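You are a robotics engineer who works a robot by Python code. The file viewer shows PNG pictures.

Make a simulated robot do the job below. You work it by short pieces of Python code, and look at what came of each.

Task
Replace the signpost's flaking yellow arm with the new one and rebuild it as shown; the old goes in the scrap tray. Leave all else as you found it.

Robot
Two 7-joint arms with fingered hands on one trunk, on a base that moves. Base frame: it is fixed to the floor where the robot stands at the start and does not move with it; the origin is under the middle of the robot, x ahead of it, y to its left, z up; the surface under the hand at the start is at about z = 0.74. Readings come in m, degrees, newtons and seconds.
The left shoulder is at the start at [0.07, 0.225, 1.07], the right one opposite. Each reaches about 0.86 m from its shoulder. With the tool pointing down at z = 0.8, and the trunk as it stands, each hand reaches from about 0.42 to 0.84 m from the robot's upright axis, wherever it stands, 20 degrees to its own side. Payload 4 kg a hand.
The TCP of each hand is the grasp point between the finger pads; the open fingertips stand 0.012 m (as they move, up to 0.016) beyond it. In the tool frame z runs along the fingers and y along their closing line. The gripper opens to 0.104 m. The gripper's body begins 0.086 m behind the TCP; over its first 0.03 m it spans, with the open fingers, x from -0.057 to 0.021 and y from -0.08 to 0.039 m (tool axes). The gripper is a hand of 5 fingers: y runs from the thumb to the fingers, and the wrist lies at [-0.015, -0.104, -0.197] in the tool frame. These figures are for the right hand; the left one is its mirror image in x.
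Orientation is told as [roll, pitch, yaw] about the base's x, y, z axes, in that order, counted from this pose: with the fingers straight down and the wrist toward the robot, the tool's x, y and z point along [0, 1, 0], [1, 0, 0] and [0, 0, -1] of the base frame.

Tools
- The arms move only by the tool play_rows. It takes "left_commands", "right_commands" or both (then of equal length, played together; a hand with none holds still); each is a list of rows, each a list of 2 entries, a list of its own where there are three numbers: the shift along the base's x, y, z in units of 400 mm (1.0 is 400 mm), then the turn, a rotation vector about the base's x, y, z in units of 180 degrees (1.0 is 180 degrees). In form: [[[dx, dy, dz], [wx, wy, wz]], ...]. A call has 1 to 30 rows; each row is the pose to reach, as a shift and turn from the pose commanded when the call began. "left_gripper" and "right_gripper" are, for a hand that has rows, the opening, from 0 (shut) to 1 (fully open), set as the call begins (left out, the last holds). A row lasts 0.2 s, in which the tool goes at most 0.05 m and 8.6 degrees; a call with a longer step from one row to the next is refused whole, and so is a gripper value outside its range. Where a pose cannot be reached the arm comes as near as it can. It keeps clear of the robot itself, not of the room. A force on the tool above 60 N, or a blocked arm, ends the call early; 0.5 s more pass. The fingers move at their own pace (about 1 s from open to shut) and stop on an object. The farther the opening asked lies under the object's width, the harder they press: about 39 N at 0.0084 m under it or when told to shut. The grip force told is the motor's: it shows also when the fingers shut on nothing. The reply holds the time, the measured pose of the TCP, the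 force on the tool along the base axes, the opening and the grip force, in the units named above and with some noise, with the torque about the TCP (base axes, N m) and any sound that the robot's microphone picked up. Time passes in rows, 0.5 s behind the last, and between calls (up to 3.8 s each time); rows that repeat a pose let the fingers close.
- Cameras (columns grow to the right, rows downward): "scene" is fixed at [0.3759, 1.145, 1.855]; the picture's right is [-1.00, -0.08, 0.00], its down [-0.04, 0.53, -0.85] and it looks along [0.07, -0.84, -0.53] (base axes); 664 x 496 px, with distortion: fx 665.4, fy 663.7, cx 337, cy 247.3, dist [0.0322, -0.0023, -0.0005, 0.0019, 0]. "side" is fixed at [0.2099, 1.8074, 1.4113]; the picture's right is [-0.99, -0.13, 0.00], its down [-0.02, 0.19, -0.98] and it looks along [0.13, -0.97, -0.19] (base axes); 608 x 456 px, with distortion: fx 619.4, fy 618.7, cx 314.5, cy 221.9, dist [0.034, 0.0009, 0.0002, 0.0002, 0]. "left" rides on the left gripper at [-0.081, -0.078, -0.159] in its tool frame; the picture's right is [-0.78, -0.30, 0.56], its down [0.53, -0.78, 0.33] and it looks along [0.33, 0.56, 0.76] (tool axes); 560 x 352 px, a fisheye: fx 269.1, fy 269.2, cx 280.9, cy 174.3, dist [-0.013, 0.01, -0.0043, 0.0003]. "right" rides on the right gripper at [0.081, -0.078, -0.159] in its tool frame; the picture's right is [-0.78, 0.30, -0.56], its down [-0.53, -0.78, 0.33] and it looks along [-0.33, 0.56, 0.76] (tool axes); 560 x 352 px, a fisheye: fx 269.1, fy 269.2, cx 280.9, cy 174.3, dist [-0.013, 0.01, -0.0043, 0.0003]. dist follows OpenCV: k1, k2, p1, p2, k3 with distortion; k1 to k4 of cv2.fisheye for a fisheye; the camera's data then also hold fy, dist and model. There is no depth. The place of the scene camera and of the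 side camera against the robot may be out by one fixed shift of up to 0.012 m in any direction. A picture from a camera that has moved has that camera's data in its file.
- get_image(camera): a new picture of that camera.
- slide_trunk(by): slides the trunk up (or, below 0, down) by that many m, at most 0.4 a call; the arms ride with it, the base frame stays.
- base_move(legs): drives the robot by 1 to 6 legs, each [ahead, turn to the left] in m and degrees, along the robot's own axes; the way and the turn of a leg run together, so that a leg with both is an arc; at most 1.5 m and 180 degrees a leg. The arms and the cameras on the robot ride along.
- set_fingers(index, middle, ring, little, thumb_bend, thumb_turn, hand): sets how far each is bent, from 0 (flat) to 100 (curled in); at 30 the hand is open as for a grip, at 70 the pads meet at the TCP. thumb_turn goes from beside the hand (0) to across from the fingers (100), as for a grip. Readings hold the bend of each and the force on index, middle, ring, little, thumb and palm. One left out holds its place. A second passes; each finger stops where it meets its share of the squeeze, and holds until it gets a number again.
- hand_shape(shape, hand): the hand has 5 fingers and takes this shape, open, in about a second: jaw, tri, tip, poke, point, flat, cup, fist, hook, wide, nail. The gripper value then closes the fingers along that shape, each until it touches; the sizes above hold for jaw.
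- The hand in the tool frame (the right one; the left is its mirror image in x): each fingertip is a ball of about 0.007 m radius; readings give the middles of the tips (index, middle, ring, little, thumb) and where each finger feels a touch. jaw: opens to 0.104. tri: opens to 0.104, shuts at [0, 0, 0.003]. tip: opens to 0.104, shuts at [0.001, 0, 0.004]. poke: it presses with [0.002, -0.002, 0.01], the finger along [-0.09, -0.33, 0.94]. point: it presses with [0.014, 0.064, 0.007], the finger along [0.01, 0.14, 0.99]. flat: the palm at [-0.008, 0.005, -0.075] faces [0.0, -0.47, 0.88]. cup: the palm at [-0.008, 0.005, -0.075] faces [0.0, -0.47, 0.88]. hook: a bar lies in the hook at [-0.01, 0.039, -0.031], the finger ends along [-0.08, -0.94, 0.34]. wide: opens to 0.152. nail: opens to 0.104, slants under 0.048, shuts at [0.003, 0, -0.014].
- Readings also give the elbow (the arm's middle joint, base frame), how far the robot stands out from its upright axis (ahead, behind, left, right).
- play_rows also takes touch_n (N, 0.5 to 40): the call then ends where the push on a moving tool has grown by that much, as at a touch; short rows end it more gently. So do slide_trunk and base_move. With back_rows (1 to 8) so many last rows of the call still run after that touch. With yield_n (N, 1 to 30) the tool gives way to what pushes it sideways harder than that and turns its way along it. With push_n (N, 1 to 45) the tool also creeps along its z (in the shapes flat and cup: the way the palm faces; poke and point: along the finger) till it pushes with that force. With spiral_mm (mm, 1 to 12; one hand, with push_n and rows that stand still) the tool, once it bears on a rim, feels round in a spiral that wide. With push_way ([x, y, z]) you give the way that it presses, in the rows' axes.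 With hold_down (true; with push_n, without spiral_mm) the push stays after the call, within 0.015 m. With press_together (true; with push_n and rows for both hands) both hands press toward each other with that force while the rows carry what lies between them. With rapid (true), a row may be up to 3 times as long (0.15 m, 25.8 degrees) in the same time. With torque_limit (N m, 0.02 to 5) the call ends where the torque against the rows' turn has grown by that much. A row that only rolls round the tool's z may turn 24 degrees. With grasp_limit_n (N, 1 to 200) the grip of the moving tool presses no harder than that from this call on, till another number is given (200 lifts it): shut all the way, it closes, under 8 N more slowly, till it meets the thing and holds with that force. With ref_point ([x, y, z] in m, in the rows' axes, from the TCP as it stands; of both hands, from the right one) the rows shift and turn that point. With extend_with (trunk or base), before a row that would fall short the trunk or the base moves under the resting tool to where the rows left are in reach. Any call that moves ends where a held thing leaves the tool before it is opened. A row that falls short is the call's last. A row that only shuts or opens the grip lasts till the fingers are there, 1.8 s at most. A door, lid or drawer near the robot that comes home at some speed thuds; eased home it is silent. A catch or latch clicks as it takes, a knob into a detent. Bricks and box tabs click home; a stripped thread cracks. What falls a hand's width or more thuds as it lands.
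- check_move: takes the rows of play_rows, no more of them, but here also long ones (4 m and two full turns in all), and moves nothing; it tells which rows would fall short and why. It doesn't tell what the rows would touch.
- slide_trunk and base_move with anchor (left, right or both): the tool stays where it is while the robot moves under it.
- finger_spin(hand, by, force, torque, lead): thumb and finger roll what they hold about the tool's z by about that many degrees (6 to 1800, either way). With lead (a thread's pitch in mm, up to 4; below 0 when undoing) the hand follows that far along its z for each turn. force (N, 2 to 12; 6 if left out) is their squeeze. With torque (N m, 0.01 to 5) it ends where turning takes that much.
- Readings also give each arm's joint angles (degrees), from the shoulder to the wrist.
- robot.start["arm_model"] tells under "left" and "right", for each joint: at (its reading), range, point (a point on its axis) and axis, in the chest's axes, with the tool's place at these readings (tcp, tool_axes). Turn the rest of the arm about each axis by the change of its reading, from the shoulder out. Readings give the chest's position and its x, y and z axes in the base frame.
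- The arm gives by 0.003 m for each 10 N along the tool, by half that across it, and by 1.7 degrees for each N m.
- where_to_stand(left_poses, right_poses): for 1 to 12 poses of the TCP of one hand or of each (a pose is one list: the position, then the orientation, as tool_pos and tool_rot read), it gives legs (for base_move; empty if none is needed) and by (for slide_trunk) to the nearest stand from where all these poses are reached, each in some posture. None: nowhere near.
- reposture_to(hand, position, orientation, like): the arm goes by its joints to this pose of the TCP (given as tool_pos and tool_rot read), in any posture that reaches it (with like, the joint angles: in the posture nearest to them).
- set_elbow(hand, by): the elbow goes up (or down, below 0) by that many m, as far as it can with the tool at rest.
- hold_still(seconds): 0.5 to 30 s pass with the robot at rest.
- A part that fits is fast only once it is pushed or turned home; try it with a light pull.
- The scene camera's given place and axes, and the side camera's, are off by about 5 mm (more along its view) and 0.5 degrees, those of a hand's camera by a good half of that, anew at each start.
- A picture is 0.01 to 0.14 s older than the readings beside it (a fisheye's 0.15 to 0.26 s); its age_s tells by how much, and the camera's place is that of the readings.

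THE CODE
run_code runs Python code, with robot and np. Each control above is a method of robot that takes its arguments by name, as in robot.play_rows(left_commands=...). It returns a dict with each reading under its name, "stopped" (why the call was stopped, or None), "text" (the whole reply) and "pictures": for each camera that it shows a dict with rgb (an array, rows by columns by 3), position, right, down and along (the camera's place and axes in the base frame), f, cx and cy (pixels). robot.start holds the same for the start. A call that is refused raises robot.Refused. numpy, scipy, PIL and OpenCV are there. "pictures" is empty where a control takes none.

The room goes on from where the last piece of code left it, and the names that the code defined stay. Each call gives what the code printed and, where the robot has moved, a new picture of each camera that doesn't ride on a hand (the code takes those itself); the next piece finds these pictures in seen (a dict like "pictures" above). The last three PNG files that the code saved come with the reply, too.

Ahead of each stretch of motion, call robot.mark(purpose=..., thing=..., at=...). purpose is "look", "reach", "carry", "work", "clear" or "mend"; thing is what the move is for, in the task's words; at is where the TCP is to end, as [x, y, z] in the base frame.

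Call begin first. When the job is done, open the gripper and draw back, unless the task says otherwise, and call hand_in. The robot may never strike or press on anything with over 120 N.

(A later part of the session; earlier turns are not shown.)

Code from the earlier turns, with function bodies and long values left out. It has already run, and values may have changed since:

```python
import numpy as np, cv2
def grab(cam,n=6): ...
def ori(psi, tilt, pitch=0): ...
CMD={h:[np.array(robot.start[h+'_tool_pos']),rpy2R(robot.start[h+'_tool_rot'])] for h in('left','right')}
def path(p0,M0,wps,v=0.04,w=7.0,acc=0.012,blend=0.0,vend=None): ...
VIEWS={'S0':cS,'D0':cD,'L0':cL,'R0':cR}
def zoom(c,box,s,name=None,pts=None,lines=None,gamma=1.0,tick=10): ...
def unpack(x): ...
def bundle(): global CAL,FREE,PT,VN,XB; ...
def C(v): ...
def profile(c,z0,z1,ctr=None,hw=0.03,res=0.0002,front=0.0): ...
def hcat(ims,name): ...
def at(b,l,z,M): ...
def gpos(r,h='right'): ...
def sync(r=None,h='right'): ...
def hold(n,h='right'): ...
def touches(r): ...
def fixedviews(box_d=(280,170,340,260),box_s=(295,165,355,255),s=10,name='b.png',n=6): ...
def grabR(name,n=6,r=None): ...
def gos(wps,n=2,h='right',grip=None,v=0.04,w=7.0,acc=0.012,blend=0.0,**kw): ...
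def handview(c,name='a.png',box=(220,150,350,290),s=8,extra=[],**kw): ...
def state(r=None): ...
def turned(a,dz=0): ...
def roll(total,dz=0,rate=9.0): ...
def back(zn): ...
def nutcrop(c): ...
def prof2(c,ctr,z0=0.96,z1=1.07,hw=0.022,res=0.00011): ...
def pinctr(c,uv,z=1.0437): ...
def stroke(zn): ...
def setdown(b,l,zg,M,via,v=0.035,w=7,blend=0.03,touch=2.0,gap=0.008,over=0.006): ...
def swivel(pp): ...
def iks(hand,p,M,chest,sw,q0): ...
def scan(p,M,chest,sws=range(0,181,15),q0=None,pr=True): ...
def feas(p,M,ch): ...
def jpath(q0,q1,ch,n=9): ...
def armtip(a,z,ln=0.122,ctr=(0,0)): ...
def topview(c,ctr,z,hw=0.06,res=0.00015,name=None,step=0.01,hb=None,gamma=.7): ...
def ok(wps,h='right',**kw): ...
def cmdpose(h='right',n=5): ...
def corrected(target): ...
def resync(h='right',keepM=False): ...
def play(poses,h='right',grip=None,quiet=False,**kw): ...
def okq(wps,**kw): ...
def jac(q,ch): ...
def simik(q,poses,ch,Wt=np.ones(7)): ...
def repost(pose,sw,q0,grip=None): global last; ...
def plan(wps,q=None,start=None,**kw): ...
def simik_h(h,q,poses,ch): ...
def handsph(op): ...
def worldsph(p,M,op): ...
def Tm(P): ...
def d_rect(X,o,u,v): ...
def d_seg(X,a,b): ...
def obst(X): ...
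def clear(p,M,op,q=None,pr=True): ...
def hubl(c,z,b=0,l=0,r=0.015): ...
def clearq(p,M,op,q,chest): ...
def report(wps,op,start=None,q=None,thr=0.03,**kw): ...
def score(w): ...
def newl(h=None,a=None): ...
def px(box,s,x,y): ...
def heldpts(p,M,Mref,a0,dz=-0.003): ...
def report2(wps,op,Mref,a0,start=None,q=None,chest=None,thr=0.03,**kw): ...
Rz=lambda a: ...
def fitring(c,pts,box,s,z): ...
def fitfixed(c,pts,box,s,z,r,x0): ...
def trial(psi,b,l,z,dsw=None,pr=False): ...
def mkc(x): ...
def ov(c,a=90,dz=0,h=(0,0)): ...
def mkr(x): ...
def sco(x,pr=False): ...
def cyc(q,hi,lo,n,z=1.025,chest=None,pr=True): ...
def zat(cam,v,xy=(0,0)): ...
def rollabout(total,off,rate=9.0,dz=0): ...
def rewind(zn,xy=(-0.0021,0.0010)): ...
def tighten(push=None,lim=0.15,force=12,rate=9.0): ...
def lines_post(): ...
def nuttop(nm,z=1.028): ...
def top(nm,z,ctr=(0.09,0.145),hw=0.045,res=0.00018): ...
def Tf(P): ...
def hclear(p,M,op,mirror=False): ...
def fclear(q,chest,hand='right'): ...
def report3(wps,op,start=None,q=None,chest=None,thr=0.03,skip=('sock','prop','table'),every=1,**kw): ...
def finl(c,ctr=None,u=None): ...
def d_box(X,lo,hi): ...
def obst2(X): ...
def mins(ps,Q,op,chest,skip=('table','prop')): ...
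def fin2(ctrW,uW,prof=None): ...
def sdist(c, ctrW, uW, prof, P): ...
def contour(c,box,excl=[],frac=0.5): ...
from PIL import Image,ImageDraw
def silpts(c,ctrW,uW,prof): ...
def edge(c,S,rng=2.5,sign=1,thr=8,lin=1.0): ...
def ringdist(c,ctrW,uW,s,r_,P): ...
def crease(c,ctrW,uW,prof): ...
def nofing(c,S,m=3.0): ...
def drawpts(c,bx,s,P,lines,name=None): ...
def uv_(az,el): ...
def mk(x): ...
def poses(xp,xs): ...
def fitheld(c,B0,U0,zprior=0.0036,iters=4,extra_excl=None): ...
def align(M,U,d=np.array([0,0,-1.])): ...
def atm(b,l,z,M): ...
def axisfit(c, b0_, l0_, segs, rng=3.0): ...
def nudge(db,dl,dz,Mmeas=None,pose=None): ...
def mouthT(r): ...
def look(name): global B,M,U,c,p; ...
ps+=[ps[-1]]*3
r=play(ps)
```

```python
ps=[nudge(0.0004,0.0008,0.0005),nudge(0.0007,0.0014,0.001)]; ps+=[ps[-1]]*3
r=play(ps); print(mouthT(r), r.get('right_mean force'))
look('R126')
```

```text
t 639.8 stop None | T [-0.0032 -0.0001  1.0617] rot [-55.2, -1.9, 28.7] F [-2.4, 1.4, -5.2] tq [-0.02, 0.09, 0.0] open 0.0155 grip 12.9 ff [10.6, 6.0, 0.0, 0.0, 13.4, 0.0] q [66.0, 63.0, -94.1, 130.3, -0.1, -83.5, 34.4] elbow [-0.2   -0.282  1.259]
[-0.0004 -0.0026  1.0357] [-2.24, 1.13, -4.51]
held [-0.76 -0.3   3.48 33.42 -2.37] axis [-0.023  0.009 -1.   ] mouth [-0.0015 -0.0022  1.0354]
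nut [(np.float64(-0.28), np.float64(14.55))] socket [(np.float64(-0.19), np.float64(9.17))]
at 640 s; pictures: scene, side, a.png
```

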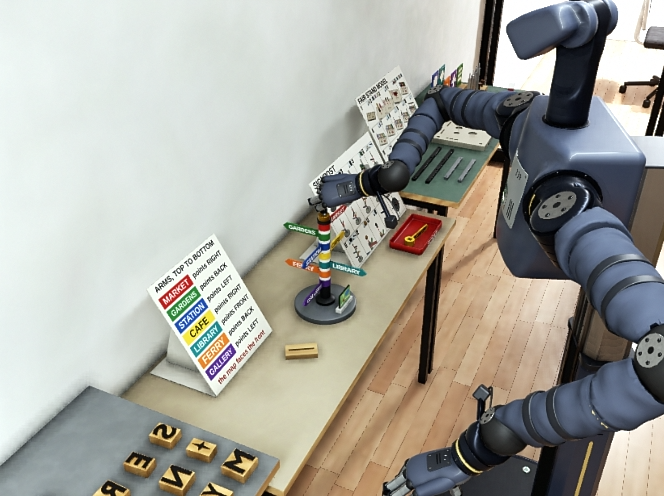

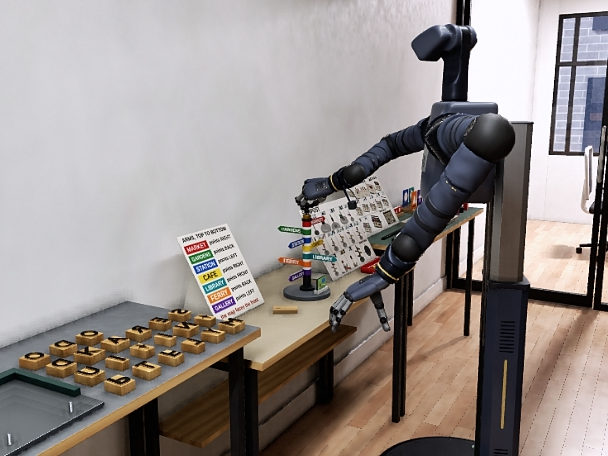

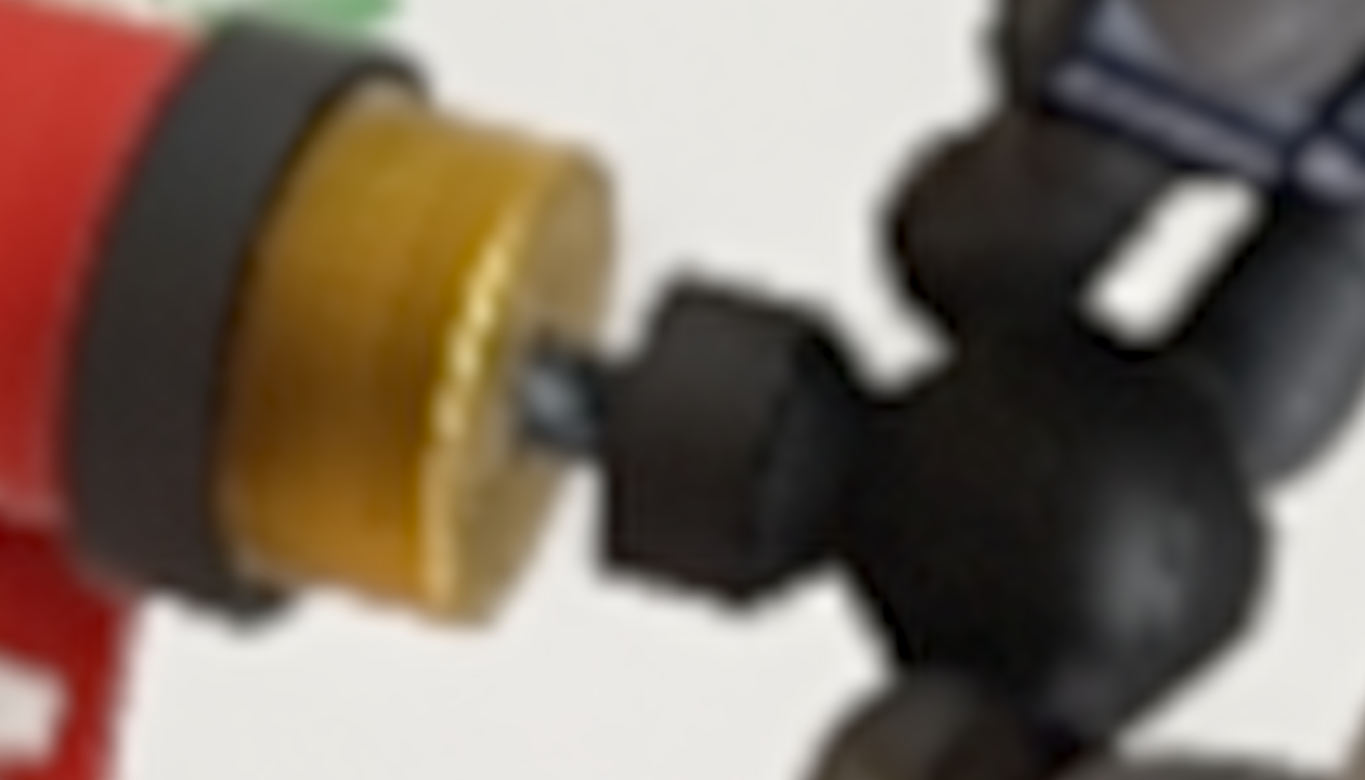

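```python
ps=[nudge(-0.0003,-0.0002,-0.0014)]*2
r=play(ps); print(mouthT(r), r.get('right_force'))
p0,M0=CMD['right']
for end in (at(-0.12,-0.02,1.17,ori(25,-20)),at(-0.14,-0.08,1.15,ori(20,-10)),at(-0.08,0.12,1.17,ori(45,-35))):
    wb=[(p0-M0[:,2]*0.045+[0,0,0.008],M0),end]
    Q=plan(wb,v=0.03,acc=0.008,blend=0.012); print(ok(wb))
```

```text
t 640.3 stop None | T [-0.0034 -0.0002  1.0613] rot [-55.2, -2.1, 28.7] F [-0.5, 1.5, -2.9] tq [-0.04, 0.08, 0.02] open 0.0156 grip 12.9 ff [9.6, 5.3, 0.0, 0.0, 12.5, 0.1] q [65.9, 62.9, -94.1, 130.3, -0.4, -83.5, 34.5] elbow [-0.201 -0.285  1.256]
[-0.0005 -0.0026  1.0353] [-0.5, 1.5, -2.9]
rows 11 margin [ 92.  75.  53.  -3. 108.  14. 116.] q2max 72.0 end [  78.   72.  -66.  147.   56. -101.   56.] maxstep 9.0 err 0.0 sw -82
right hand would fall short: row 6, 7, 8, 9, 10, 11 (row 6: joint 4 at its end (1 is at the shoulder); short by 0.009 m and 3.0 degrees; the last pose is in reach with the trunk moved by -0.1 m; with extend_with the robot looks for a place from which the rows are in reach)
right fingertips at the last pose, as now bent (base frame): [[0.406, -0.281, 1.166], [0.407, -0.298, 1.173], [0.389, -0.291, 1.242], [0.388, -0.301, 1.251], [0.375, -0.291, 1.17]]
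False
rows 13 margin [ 92.  50.  53.  -6. 103.  21. 117.] q2max 97.0 end [ 78.  97. -71. 150.  61. -78.  54.] maxstep 8.0 err 0.0 sw -89
right hand would fall short: row 6, 7, 8, 9, 10, 11, 12, 13 (row 6: joint 4 at its end (1 is at the shoulder); short by 0.016 m and 5.0 degrees; the last pose is in reach with the trunk moved by -0.1 m; with extend_with the robot looks for a place from which the rows are in reach)
right fingertips at the last pose, as now bent (base frame): [[0.367, -0.33, 1.147], [0.366, -0.348, 1.151], [0.348, -0.352, 1.221], [0.346, -0.363, 1.228], [0.335, -0.339, 1.15]]
False
rows 10 margin [ 92.  64.  53.   7. 126.   6. 132.] q2max 63.0 end [  78.   41.  -73.  133.   38. -109.   40.] maxstep 8.0 err 0.0 sw -78
True
at 640 s; pictures: scene, side
```

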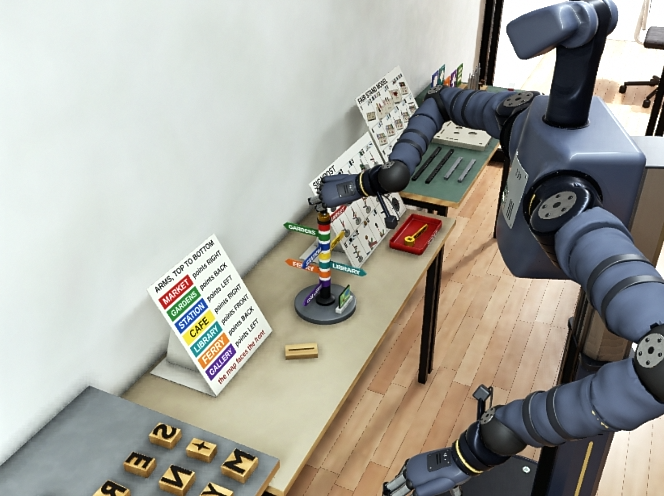

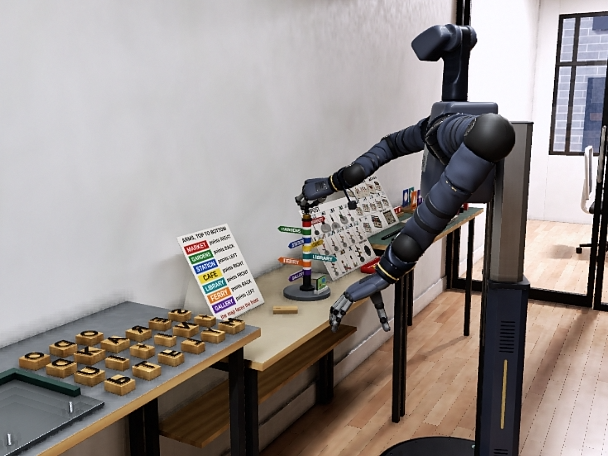

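```python
end=at(-0.105,0.15,1.15,ori(58,-38))
wb=[(p0-M0[:,2]*0.045+[0,0,0.008],M0),end]
Q=report3(wb,0.104,v=0.03,acc=0.007,blend=0.012,skip=('table','prop'),thr=0.035)
if ok(wb):
    robot.mark(purpose='clear',thing='finial and signpost',at=end[0].tolist())
    ps=[(p0-[0,0,0.0005],M0)]*3+path(p0,M0,wb,v=0.03,acc=0.007,blend=0.012); ps+=[ps[-1]]
    r=play(ps,grip=1.0); touches(r); print(gpos(r))
    c=grabR('R127'); zoom(c,(0,0,560,352),2.5,'a.png',gamma=.8) if False else Image.fromarray(c['rgb'].clip(0,255).astype(np.uint8)).resize((1400,880),Image.BICUBIC).save('a.png')
```

```text
[-0.004  0.002  1.065] [ 66  63 -94 131   0 -85  34] {} fore {}
[-0.011  0.008  1.073] [ 67  62 -93 133   1 -87  34] {} fore {}
[-0.022  0.017  1.086] [ 68  60 -93 135   2 -91  33] {} fore {}
[-0.036  0.033  1.099] [ 69  58 -91 137   6 -94  33] {} fore {}
[-0.049  0.056  1.109] [ 71  54 -89 138  11 -97  32] {} fore {}
[-0.063  0.079  1.119] [ 72  51 -86 139  17 -99  33] {} fore {}
[-0.077  0.102  1.129] [  74   47  -83  139   23 -100   33] {} fore {}
[-0.088  0.122  1.138] [  75   44  -81  138   27 -102   34] {} fore {}
[-0.097  0.136  1.144] [  75   41  -79  138   30 -103   35] {} fore {}
[-0.102  0.146  1.148] [  76   40  -78  137   32 -103   35] {} fore {}
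[-0.105  0.15   1.15 ] [  76   39  -78  137   33 -103   35] {} fore {}
margin [ 94.  62.  53.   5. 131.  12. 137.] rows 11 sw -79
t 645.0 stop None | T [-0.1069  0.1518  1.1518] rot [-38.0, 0.1, 37.2] F [0.3, -0.1, 0.9] tq [0.01, -0.01, 0.01] open 0.1034 grip 0.1 ff [0.1, 0.0, 0.0, 0.0, 0.0, 0.0] q [75.8, 38.7, -77.3, 137.0, 33.1, -103.5, 34.7] elbow [-0.132 -0.16   1.262]
[-0.1053  0.1508  1.1494]
at 645 s; pictures: scene, side, a.png
```

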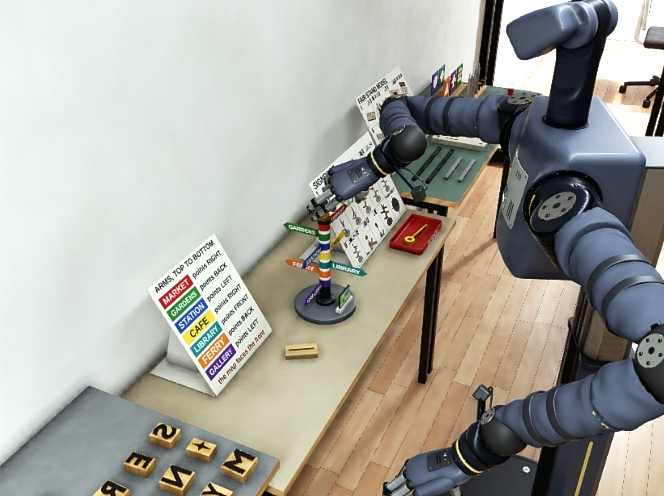

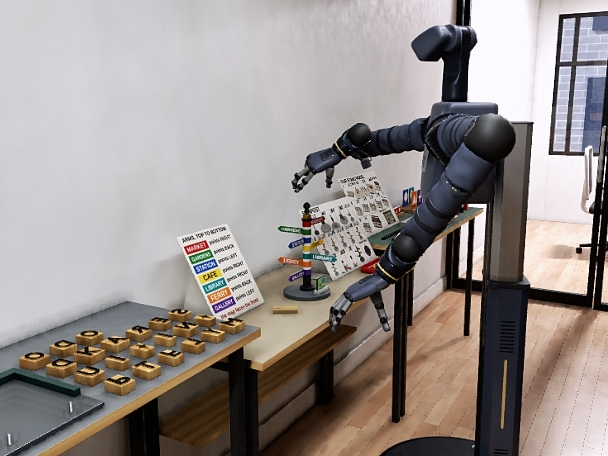

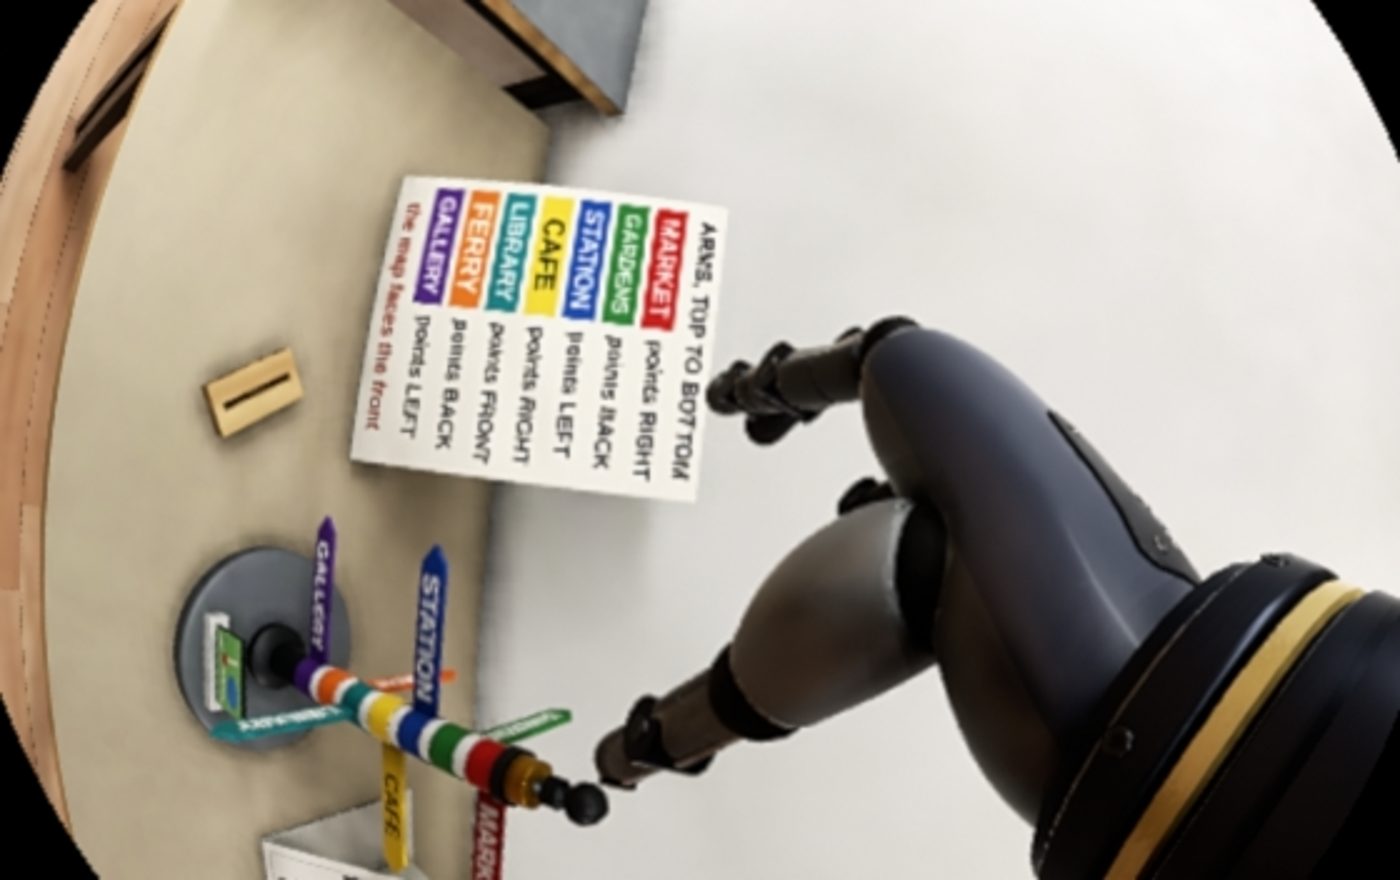

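```python
print([k for k in VIEWS if not k.startswith('R')][:40])
VIEWS['Dn']=grab('side',12);VIEWS['Sn']=grab('scene',12)
hcat([zoom(C('D0'),(265,190,350,320),8,gamma=.8),zoom(C('Dn'),(265,190,350,320),8,gamma=.8)],'a.png')
hcat([zoom(C('S0'),(140,130,460,400),2.8 if False else 3,gamma=.8),zoom(C('Sn'),(140,130,460,400),3,gamma=.8)],'b.png')
c=C('R127'); im=Image.fromarray(c['rgb'].clip(0,255).astype(np.uint8)).crop((55,190,260,352)).resize((205*6,162*6),Image.BICUBIC).rotate(115,expand=True); im.save('c.png')
```

```text
['S0', 'D0', 'L0', 'L1', 'S1', 'D1', 'L2', 'D3', 'S3', 'Dn', 'Sn', 'L8', 'S8', 'D8', 'S38', 'D38', 'L38', 'N2']
at 645 s; pictures: a.png, b.png, c.png
```

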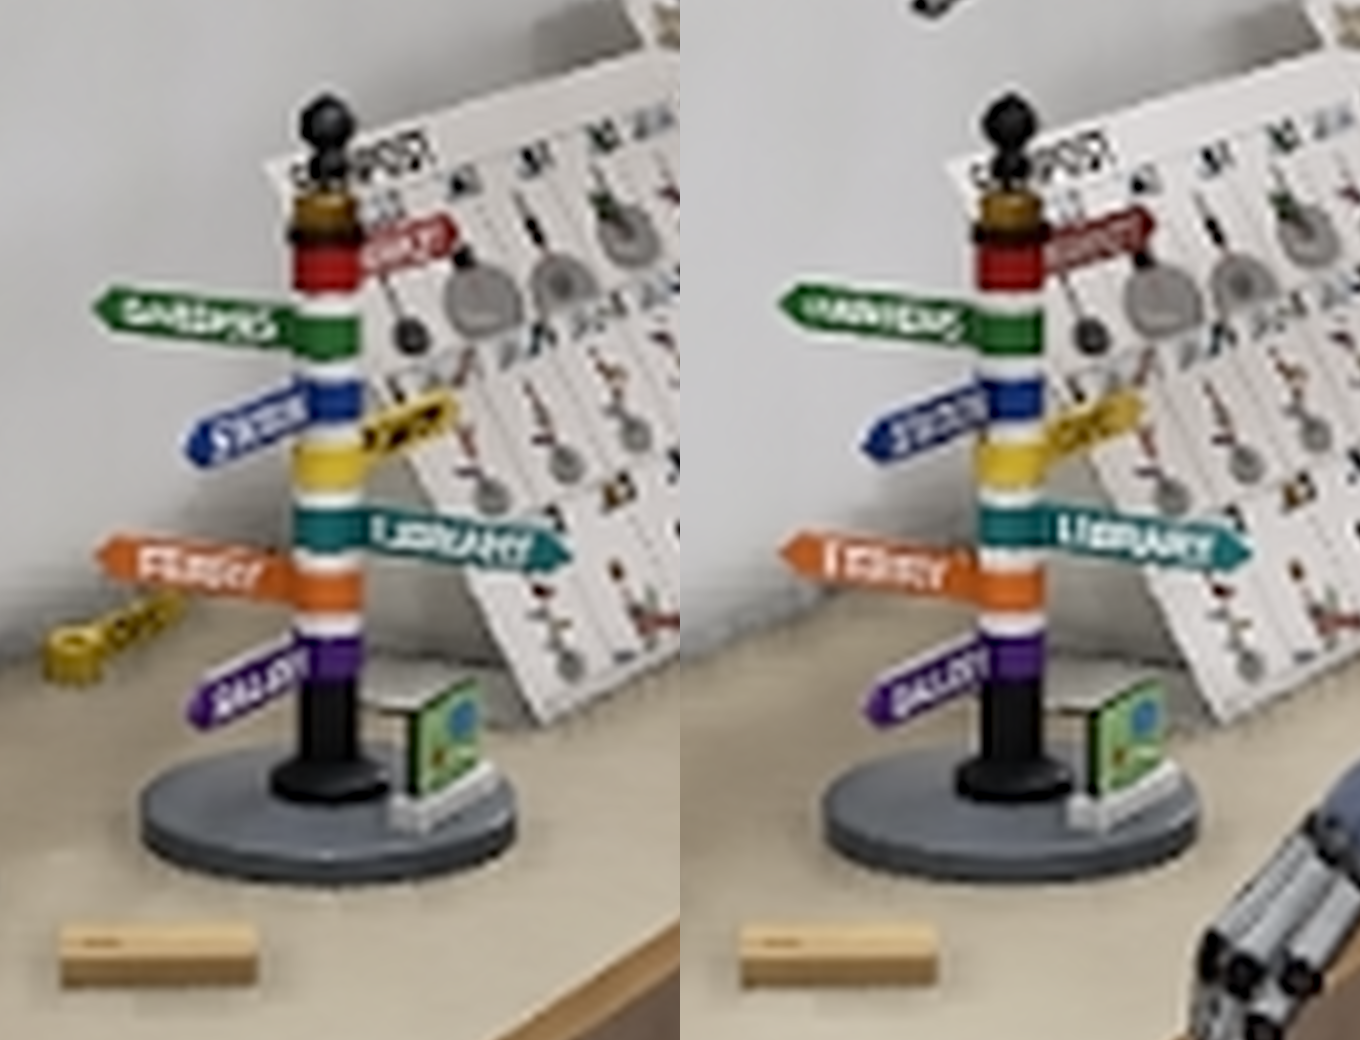

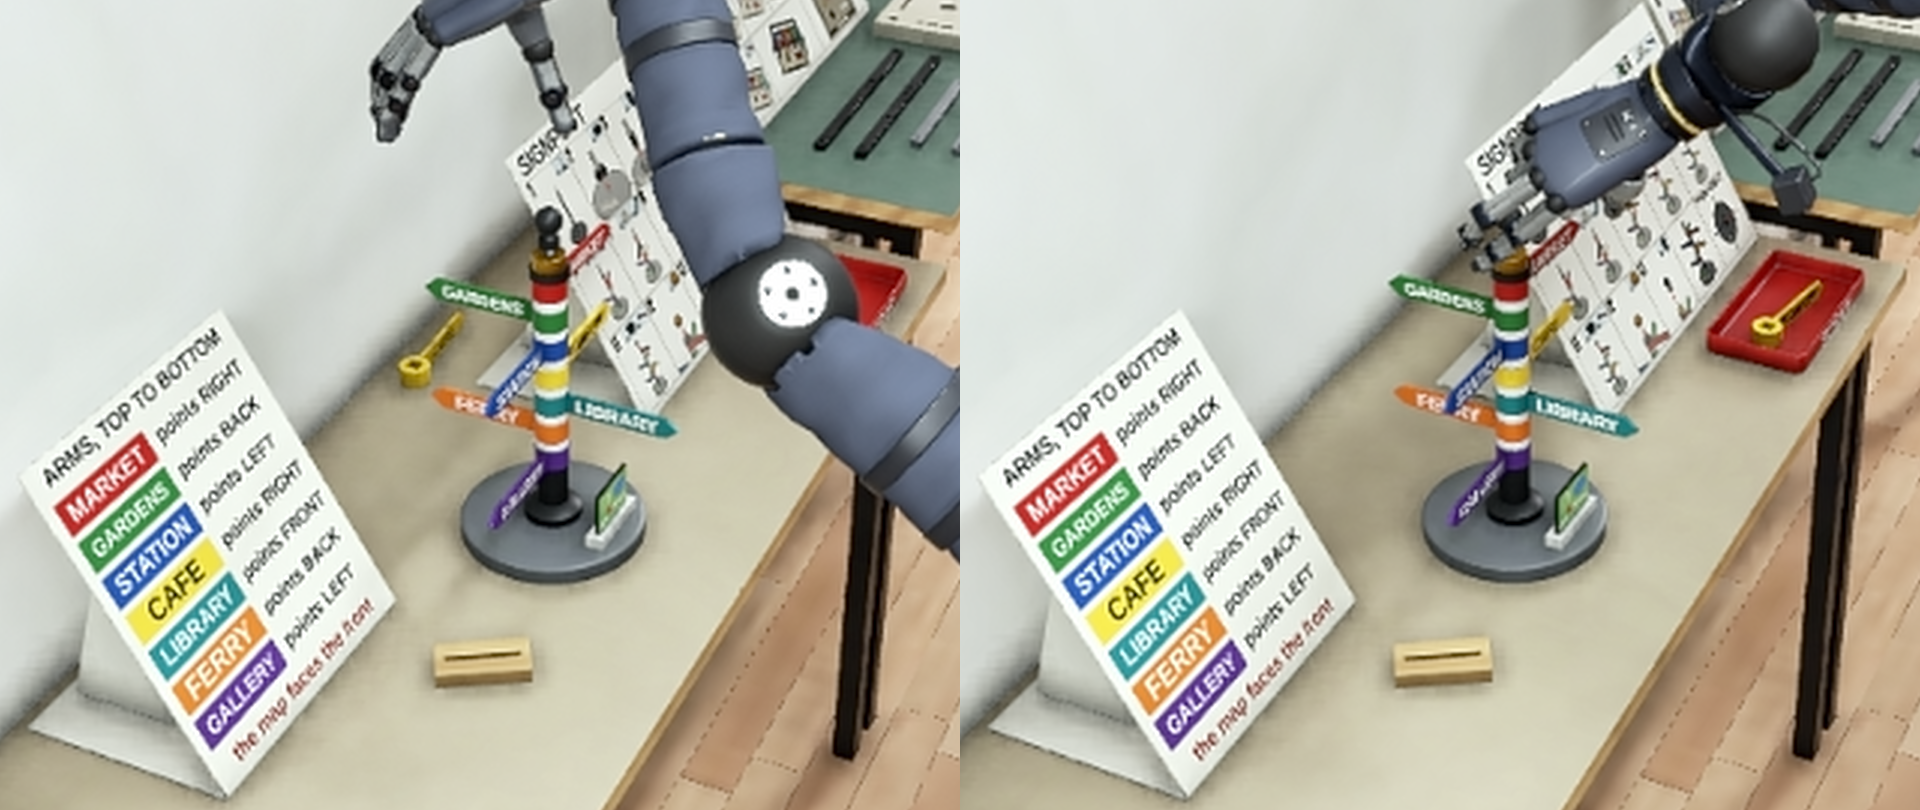

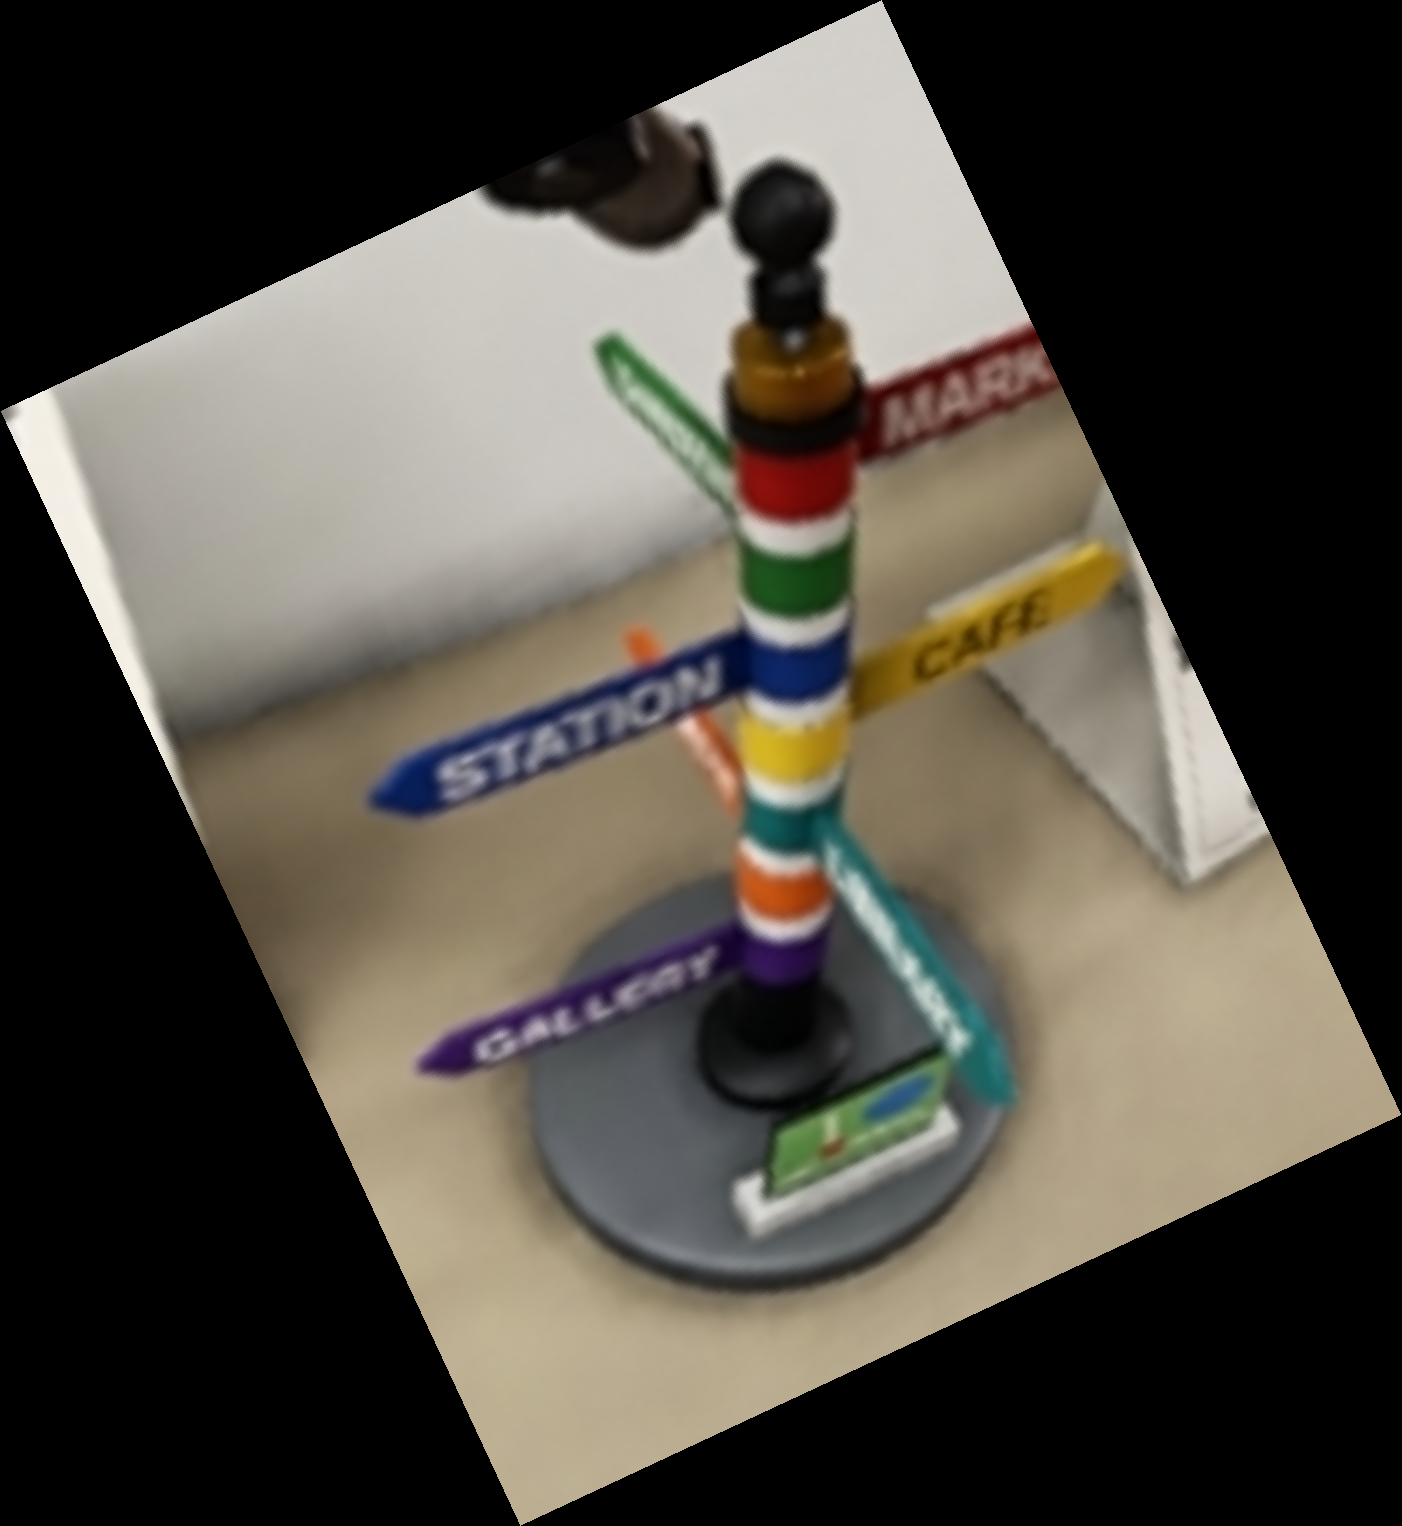

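Request:
hand_in()

```text
Handed in.
```

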